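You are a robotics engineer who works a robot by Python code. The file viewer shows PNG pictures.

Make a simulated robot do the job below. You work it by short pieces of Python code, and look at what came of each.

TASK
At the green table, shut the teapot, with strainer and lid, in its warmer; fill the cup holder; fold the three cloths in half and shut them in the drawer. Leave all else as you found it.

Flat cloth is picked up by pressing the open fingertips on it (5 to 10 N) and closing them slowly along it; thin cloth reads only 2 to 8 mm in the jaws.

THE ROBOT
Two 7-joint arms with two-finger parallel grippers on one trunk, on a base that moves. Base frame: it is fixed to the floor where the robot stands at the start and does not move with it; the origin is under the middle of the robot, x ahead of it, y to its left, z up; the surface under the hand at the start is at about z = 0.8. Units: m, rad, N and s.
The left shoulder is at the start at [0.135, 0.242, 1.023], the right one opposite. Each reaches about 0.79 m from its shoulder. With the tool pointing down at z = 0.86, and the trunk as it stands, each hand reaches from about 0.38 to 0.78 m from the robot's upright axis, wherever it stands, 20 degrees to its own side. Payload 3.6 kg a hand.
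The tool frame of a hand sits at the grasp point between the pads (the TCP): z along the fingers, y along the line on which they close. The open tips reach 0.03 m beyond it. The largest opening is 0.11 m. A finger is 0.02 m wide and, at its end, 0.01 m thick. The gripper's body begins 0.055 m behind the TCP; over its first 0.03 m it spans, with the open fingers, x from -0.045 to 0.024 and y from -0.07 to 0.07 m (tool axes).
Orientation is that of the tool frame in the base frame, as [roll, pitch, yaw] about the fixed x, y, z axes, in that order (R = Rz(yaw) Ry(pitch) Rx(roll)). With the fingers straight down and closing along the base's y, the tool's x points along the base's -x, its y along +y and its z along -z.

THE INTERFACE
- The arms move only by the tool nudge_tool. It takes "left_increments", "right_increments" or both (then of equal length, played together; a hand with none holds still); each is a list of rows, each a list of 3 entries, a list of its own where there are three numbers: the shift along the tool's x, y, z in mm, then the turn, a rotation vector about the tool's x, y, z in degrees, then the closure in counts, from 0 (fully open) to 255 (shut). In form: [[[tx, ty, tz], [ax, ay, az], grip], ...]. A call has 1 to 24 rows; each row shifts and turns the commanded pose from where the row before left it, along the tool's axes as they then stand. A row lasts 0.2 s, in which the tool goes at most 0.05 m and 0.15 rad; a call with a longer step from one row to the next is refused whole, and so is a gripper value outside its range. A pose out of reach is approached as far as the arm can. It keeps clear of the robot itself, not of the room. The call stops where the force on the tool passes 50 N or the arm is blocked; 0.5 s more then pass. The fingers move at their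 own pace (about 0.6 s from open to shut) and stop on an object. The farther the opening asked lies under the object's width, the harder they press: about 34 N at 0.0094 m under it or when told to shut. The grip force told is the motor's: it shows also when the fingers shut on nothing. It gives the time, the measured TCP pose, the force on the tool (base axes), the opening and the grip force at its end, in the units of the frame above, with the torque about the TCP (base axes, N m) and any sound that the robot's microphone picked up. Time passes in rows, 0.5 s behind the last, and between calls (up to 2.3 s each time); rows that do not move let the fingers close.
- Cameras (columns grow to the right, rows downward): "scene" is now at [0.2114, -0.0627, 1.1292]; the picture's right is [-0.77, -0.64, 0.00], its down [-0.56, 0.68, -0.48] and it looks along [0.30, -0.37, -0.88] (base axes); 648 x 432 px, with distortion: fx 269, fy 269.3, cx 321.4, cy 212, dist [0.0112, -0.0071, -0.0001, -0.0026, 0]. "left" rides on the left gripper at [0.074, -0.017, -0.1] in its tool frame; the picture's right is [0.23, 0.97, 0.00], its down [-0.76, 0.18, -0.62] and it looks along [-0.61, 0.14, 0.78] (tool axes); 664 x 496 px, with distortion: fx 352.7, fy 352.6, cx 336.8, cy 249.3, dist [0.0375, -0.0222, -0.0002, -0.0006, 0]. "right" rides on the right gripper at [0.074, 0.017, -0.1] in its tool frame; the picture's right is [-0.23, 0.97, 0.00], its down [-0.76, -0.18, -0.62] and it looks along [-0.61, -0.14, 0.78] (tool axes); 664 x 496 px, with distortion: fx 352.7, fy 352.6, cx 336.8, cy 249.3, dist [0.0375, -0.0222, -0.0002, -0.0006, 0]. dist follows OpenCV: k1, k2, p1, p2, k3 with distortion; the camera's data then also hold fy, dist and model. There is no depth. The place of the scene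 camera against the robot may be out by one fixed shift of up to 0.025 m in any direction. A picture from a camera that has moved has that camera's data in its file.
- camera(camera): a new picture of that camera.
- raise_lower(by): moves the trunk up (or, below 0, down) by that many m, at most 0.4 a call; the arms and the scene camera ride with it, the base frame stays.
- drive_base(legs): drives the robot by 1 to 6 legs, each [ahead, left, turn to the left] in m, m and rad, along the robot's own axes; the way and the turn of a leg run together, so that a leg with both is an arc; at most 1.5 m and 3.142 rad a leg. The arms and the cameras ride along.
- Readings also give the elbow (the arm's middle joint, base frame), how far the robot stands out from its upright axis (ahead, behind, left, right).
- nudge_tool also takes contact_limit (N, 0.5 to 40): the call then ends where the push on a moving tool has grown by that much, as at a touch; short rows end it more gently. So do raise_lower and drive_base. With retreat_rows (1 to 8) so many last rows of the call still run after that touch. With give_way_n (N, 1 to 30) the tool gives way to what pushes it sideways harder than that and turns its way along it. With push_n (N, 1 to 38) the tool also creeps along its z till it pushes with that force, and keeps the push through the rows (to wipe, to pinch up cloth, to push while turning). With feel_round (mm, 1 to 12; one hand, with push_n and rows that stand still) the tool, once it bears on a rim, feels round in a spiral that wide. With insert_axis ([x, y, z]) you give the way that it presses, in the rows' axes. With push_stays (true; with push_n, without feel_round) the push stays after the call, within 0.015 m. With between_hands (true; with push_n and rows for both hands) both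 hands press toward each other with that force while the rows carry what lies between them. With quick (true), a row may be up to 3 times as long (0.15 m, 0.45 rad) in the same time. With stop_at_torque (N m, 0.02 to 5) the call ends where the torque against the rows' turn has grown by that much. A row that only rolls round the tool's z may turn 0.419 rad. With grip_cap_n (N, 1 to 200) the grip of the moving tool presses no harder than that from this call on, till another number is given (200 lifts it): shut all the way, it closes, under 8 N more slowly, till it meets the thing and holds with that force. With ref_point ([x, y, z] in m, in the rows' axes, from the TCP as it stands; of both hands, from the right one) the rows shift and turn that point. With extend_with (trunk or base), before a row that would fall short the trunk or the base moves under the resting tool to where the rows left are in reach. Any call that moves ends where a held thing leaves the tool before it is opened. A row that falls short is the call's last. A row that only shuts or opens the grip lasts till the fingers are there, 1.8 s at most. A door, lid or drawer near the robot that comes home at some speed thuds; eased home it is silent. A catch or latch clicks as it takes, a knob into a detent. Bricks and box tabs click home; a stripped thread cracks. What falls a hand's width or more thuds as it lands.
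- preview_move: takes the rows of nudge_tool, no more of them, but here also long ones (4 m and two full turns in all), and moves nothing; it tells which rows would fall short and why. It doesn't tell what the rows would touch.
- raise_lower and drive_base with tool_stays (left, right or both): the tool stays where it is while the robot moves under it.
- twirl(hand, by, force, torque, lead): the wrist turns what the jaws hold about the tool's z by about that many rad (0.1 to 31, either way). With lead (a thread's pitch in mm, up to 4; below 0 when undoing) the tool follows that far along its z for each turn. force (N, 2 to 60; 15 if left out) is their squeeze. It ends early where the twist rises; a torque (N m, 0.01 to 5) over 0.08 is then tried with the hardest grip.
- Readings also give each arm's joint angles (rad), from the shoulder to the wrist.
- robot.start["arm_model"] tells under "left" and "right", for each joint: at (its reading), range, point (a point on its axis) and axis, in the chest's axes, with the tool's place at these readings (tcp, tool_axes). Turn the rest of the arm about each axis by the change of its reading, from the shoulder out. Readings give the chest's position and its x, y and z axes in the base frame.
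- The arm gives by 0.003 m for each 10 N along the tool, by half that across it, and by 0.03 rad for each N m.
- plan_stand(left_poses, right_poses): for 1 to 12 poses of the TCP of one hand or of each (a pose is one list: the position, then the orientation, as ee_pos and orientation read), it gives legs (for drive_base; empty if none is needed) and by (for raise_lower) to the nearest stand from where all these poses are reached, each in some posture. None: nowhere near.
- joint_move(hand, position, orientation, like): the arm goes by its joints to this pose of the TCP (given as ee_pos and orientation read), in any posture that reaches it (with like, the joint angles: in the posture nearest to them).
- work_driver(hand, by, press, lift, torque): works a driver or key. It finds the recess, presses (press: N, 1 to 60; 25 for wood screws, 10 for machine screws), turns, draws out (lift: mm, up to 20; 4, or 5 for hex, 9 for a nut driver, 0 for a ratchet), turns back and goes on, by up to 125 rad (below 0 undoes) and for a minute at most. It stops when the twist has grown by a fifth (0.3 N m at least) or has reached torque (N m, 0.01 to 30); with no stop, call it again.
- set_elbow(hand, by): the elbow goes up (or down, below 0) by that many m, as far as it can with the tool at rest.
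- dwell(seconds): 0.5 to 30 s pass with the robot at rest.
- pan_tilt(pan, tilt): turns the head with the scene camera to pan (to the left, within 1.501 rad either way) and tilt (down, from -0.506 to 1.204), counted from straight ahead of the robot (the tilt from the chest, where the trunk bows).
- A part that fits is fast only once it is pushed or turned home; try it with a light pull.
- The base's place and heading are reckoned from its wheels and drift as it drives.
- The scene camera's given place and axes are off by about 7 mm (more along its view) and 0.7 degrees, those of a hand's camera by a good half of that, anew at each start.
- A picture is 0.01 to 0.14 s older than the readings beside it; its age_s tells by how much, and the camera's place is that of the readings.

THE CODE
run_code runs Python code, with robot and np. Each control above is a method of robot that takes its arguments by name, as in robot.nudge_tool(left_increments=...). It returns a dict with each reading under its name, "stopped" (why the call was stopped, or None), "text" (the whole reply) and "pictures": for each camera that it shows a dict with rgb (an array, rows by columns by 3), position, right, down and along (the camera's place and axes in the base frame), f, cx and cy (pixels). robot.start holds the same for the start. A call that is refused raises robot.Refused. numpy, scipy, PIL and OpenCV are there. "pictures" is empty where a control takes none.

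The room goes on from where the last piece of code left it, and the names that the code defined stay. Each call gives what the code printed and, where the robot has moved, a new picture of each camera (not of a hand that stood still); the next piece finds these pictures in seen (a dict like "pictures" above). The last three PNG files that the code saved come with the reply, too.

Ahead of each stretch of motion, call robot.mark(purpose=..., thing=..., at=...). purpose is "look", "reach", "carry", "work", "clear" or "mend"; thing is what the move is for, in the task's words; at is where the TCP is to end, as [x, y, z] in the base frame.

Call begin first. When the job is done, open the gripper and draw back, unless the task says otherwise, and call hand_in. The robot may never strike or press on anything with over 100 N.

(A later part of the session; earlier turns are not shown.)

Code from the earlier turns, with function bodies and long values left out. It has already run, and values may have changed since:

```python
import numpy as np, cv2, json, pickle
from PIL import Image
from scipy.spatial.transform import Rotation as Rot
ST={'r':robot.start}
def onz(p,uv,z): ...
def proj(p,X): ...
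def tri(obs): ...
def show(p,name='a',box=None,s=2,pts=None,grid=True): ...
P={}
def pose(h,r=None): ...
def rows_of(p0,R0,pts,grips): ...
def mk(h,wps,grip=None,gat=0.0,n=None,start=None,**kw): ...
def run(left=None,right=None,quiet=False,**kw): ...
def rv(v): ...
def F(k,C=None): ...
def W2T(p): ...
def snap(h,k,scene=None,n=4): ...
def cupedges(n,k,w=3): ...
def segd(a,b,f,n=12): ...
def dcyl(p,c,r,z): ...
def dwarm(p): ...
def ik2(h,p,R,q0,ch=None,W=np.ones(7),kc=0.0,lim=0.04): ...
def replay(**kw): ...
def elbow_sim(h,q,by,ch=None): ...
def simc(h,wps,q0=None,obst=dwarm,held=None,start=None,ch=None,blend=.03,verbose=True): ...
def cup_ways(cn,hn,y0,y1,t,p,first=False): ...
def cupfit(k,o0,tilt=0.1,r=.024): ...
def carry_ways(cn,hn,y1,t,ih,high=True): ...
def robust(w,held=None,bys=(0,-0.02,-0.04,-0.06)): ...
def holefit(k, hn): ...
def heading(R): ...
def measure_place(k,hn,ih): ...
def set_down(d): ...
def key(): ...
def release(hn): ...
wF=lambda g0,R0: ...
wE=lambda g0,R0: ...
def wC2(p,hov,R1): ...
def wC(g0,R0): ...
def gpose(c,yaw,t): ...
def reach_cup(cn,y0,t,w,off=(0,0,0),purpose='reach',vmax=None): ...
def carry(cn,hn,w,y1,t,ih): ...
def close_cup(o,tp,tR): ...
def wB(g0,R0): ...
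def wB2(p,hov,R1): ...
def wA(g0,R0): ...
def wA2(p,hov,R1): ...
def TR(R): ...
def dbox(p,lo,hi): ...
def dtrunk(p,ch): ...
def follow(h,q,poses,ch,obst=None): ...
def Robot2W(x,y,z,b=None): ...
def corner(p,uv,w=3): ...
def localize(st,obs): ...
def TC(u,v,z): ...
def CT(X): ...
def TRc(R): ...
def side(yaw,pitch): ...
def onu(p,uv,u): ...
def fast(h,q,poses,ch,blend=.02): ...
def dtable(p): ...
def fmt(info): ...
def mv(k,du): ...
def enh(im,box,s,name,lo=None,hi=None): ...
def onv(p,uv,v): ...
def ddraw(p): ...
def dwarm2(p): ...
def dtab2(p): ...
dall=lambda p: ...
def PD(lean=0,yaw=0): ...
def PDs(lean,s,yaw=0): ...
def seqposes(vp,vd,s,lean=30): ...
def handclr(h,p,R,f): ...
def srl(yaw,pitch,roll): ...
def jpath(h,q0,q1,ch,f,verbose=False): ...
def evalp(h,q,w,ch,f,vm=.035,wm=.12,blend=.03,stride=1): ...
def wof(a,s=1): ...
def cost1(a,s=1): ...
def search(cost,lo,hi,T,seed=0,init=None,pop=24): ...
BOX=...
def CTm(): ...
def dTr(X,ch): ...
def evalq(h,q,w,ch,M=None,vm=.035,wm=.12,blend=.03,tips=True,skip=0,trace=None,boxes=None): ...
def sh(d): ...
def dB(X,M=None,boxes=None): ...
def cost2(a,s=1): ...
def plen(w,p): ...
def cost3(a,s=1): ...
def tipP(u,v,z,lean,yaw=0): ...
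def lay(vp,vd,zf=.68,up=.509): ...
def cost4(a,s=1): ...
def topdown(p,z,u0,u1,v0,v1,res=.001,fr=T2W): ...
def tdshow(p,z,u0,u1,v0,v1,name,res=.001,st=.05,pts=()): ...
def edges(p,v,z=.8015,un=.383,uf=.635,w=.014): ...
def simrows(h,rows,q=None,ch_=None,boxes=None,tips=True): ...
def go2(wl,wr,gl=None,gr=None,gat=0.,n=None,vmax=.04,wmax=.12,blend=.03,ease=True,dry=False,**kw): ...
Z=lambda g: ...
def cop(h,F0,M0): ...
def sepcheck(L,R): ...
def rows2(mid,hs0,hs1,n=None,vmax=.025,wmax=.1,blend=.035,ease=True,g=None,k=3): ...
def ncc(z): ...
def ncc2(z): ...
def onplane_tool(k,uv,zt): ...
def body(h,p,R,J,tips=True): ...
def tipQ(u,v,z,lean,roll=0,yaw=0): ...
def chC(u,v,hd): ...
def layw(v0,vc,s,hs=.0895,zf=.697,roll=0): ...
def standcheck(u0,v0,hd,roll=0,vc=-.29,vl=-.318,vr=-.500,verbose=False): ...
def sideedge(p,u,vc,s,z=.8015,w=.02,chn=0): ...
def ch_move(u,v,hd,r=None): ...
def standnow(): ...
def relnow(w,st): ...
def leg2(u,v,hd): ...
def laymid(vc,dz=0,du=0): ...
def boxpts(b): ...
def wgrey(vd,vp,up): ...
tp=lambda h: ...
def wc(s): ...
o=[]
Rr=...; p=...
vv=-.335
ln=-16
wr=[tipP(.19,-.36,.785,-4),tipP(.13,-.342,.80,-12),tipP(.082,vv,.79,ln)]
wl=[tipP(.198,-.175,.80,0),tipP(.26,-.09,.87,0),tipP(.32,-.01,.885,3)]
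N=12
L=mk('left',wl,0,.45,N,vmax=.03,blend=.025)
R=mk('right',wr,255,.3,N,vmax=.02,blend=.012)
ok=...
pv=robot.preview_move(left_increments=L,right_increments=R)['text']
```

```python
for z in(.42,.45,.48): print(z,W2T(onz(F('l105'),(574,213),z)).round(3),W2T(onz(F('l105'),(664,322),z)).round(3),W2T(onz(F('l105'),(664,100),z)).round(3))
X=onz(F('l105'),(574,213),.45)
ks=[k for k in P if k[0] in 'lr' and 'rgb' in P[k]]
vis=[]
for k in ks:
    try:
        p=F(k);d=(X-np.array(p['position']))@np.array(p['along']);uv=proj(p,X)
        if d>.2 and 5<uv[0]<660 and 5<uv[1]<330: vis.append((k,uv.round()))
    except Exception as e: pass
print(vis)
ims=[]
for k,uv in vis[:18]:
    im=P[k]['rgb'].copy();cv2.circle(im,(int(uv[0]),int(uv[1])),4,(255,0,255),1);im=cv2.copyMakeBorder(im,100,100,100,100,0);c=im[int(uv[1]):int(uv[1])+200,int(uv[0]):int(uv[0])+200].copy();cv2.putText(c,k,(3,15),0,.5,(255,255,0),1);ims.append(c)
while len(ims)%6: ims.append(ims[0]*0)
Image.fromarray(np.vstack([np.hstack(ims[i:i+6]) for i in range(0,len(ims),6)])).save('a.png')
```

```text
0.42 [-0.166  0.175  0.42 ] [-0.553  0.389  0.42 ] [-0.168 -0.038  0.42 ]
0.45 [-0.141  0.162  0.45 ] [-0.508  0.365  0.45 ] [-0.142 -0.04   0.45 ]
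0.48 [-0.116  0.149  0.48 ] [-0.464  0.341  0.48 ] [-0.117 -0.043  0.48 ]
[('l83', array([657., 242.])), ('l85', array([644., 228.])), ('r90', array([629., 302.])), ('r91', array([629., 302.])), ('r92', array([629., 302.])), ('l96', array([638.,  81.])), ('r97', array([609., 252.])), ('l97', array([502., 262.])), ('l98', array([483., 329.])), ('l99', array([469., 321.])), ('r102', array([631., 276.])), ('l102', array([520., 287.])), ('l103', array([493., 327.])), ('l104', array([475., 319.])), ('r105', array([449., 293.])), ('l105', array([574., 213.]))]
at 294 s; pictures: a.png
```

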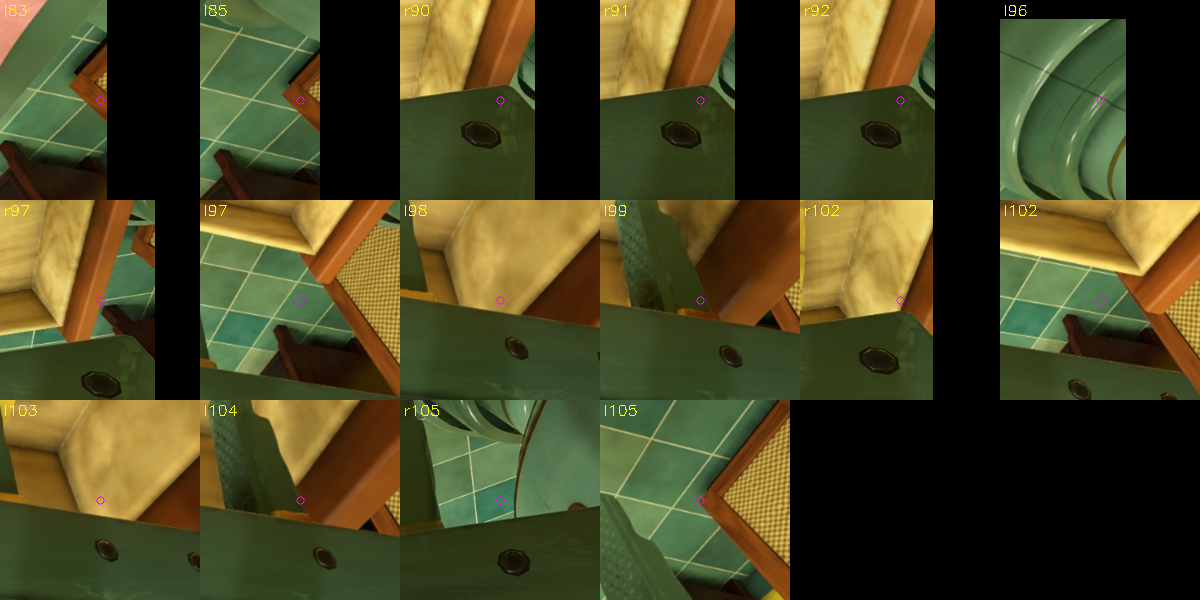

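```python
print(tri([(F('l85'),(644-17.5,228-6.5)),(F('l105'),(574,213)),(F('l83'),(657-29,242-14.5))]),W2T(tri([(F('l85'),(644-17.5,228-6.5)),(F('l105'),(574,213)),(F('l83'),(657-29,242-14.5))])[0]))
```

```text
(array([-0.3742,  0.2082,  0.2103]), [array([-1.1,  0.6]), array([ 1.3, -2. ]), array([-0.1,  1.4])]) [-0.3396  0.2608  0.2103]
at 294 s; pictures: none, as the robot has not moved
```

```python
print([W2T(onz(F(k),uv,0)).round(2) for k,uv in(('l85',(626.5,221.5)),('l105',(574,213)))])
w0=tipP(.074,vv,.745,ln)
R=mk('right',[w0],n=4)+mk('right',[tipP(.13,vv,.738,-1),tipP(.22,vv,.732,27),tipP(.345,vv,.728,52)],start=w0,n=20,vmax=.016,blend=.015)
s=simrows('right',R,tips=False,boxes=BOX[6:]);print('err %.4f m %.2f'%(max(x[1] for x in s),min(x[3] for x in s)),np.round([x[2] for x in s],3))
print(max(np.linalg.norm(x[0]) for x in R),max(np.linalg.norm(x[1]) for x in R))
pv=robot.preview_move(right_increments=R)['text'];print(pv)
robot.mark(purpose='work',thing='drawer',at=[float(x) for x in tipP(.376,vv,.728,52)[0]])
if 'every row' in pv:
    r=run(right=R);snap('right','r106','s106');print(tp('right'))
```

```text
[array([-0.55,  0.35,  0.  ]), array([-0.52,  0.36,  0.  ])]
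err 0.0002 m 0.19 [0.146 0.153 0.161 0.164 0.164 0.163 0.163 0.163 0.164 0.163 0.155 0.148 0.142 0.135 0.127 0.118 0.109 0.1   0.091 0.082 0.074 0.065 0.059 0.056]
15.110334076068597 4.898658391624008
every row is in reach
right pos [0.3657, -0.2885, 0.746] rpy [-2.238, -0.002, -1.427] F [-3.7, 0.1, 1.0] M [-0.03, -0.04, -0.08] w 0.0 gf 17.6 elb [0.2279, -0.587, 0.9462] q [1.168, 0.396, -1.845, 1.934, 0.442, -1.698, 0.674]
right joints allow a turn about the tool's z of: [3.665, -4.363] | robot x, y, heading: [-0.0999, -0.2469, -0.017] | chest position: [-0.0256, -0.2464, 1.1272] | t 299.4
[ 0.3449 -0.3354  0.7274]
at 299 s; pictures: scene, right
```

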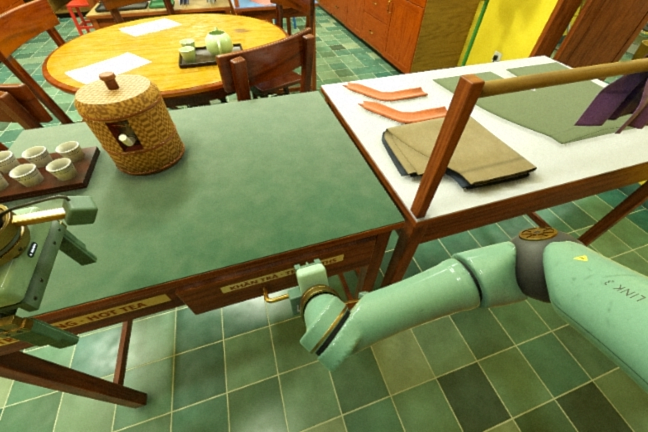

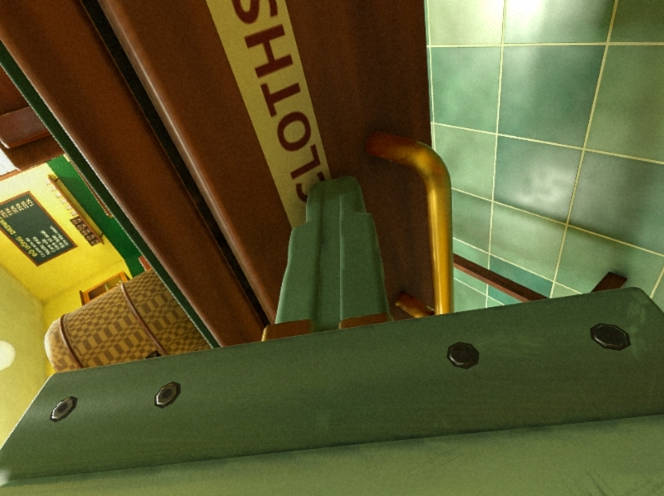

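```python
p0,R0=pose('right');U=TRc(np.eye(3))[:,0]
R=rows_of(p0,R0,[(p0+U*d,R0) for d in np.cumsum([.004]*6+[.002]*10)],[255]*16)
r=run(right=R,contact_limit=8);snap('right','r107','s107');print(tp('right'))
ims=[tdshow(F(k),.70,.30,.42,-.55,-.05,None,.0005) for k in('s80','s107')]
show(P['s107'],'a',box=(130,220,400,340),s=4.5)
```

```text
STOPPED: stopped in row 13 (right hand): the force on the tool changed by as much as was asked; the commanded pose now lies on the row's line, as far along as the tool got
right pos [0.3957, -0.2841, 0.7464] rpy [-2.24, -0.002, -1.429] F [-4.0, -0.8, 1.7] M [-0.1, -0.02, -0.17] w 0.0 gf 17.3 elb [0.237, -0.58, 0.9541] q [1.204, 0.374, -1.824, 1.845, 0.452, -1.6, 0.616]
right joints allow a turn about the tool's z of: [3.665, -4.363] | robot x, y, heading: [-0.0998, -0.2469, -0.017] | chest position: [-0.0258, -0.2465, 1.1272] | heard: thud | stopped in row 13 (right hand): the force on the tool changed by as much as was asked; the commanded pose now lies on the row's line, as far along as the tool got | t 302.4
[ 0.3752 -0.3353  0.7278]
at 302 s; pictures: scene, right, a.png
```

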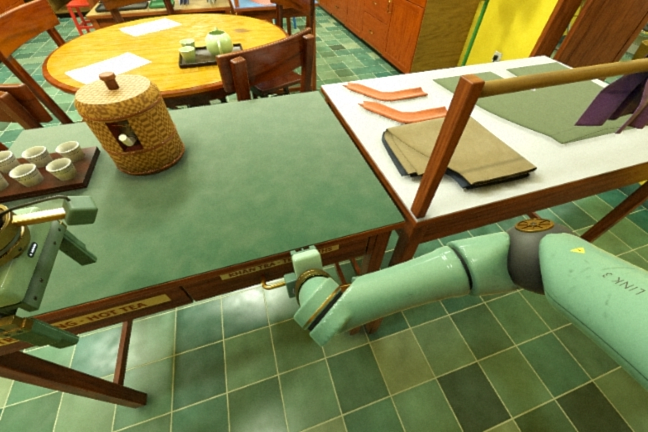

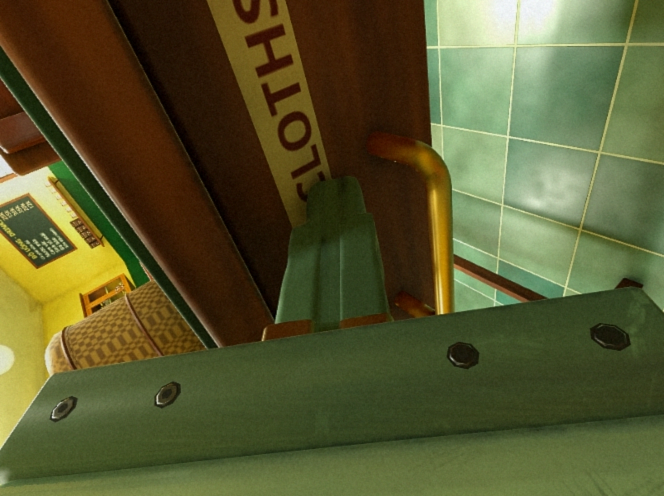

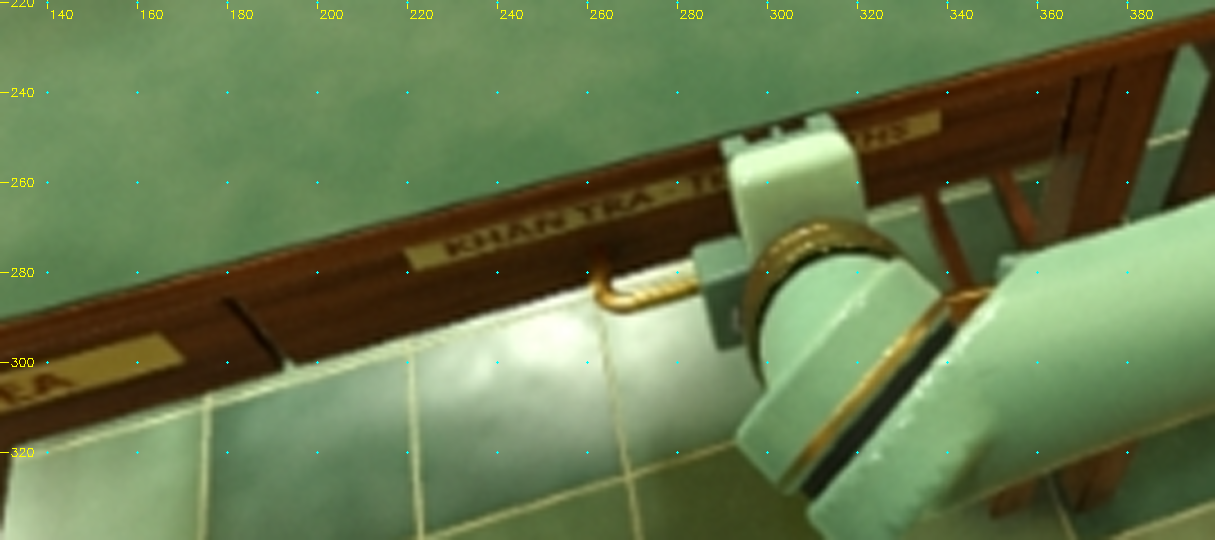

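```python
w=[tipP(.32,vv,.76,50),tipP(.27,-.36,.80,35)]
R=mk('right',w,0,.55,None,vmax=.025,blend=.02)
s=simrows('right',R,tips=False,boxes=BOX[6:]);print(len(R),'err %.4f m %.2f'%(max(x[1] for x in s),min(x[3] for x in s)),np.round([x[2] for x in s],3))
pv=robot.preview_move(right_increments=R)['text'];print(pv)
robot.mark(purpose='clear',thing='drawer',at=[float(x) for x in w[-1][0]])
if 'every row' in pv:
    r=run(right=R);snap('right','r108','s108')
    show(P['s108'],'a',box=(0,50,220,220),s=5);show(P['s108'],'b',box=(130,220,400,340),s=4.5)
```

```text
8 err 0.0001 m 0.18 [0.039 0.053 0.074 0.094 0.11  0.125 0.135 0.14 ]
every row is in reach
right pos [0.3015, -0.3227, 0.8241] rpy [-2.527, -0.002, -1.43] F [-0.9, 0.4, 0.1] M [-0.06, -0.09, -0.07] w 0.1095 gf 0.0 elb [0.222, -0.625, 0.964] q [1.185, 0.532, -1.595, 2.334, 1.065, -2.086, 0.679]
right joints allow a turn about the tool's z of: [3.491, -4.363] | robot x, y, heading: [-0.0999, -0.247, -0.017] | chest position: [-0.0254, -0.2465, 1.1269] | t 304.4
at 304 s; pictures: scene, right, a.png, b.png
```

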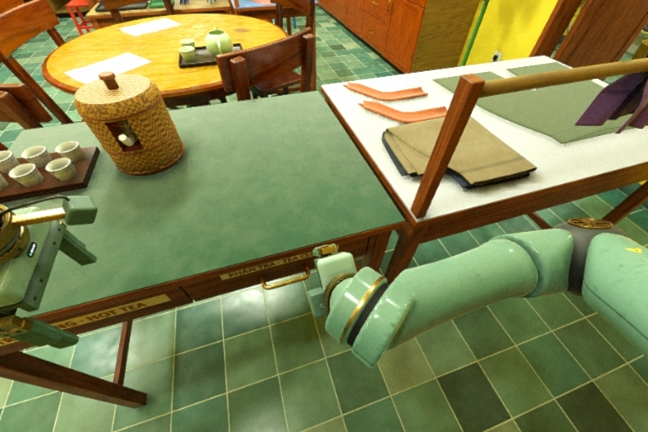

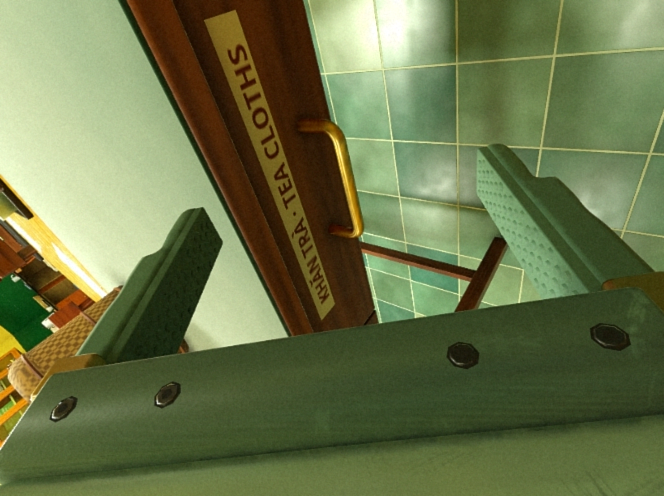

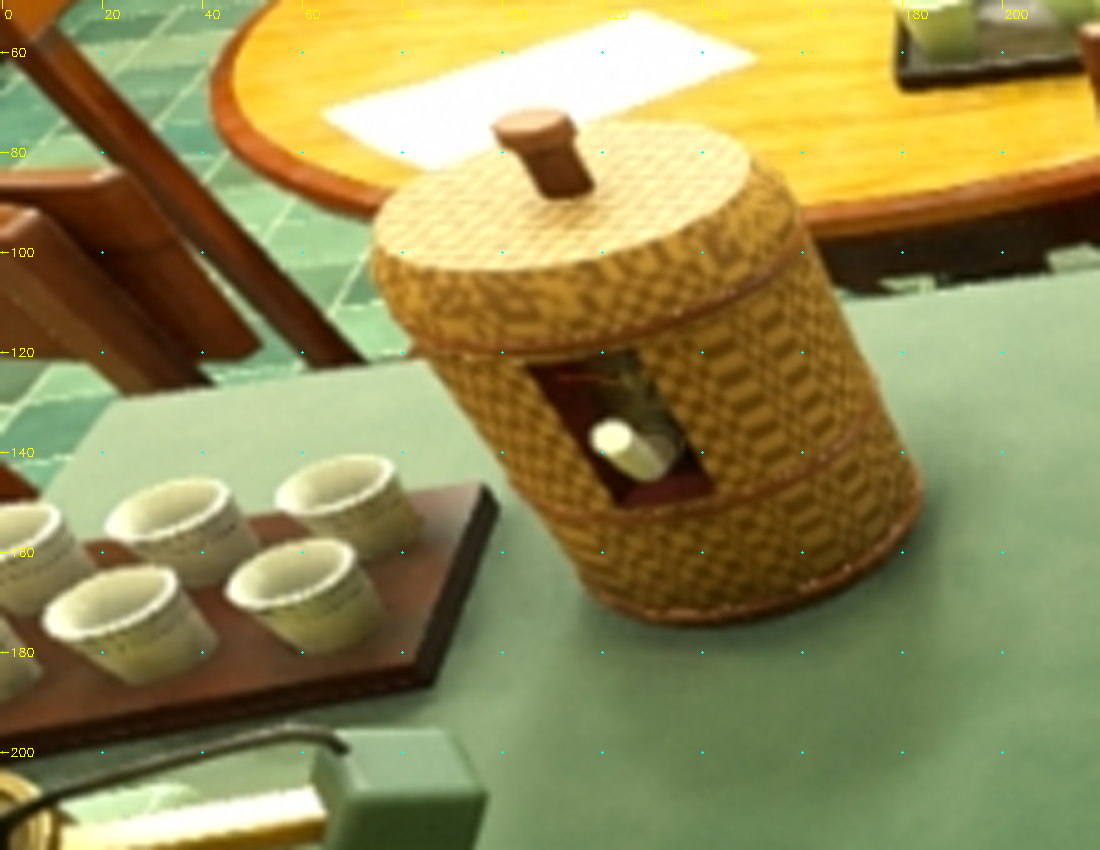

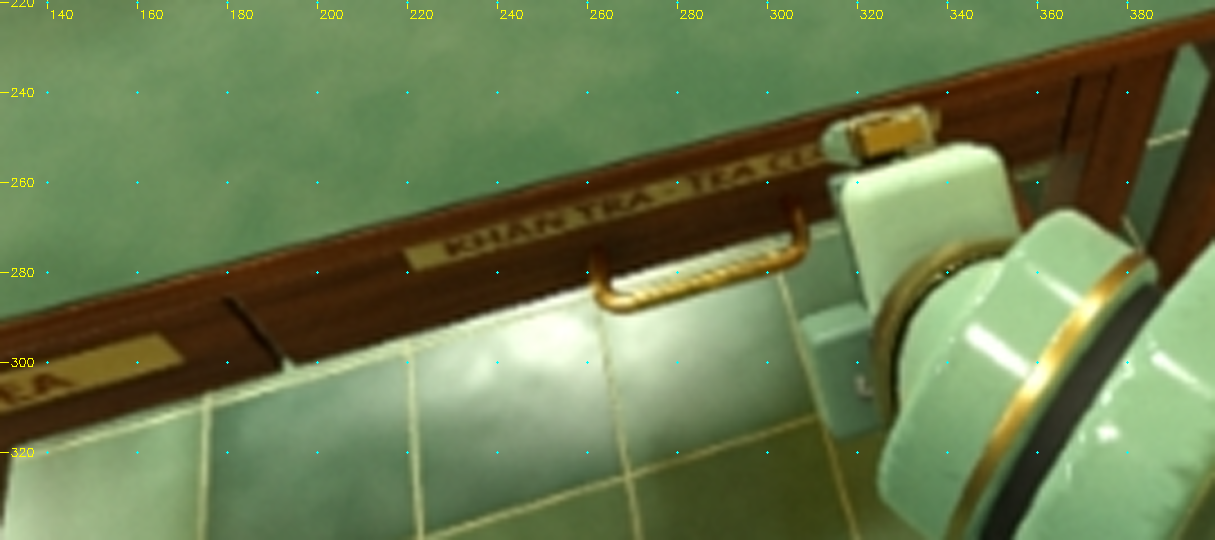

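```python
for k,uvs in(('s80',[(360,275.3),(366,274.5)]),('s108',[(275,284.8),(298,279)]),('r108',[(343,160),(354,205)])):
    print(k,[W2T(onz(F(k),uv,.699)).round(4)[:2] for uv in uvs])
print(ST['r']['left_grip_width'],ST['r']['right_grip_width'],ST['r']['left_contact_force'],ST['r']['right_contact_force'])
```

```text
s80 [array([ 0.3496, -0.2691]), array([ 0.3495, -0.283 ])]
s108 [array([ 0.3495, -0.2697]), array([ 0.3477, -0.321 ])]
r108 [array([ 0.3467, -0.3207]), array([ 0.346, -0.28 ])]
0.11 0.1095 [0.0, -0.1, -0.2] [-0.9, 0.4, 0.1]
at 304 s; pictures: none, as the robot has not moved
```

Request:
hand_in()

```text
Handed in.
```

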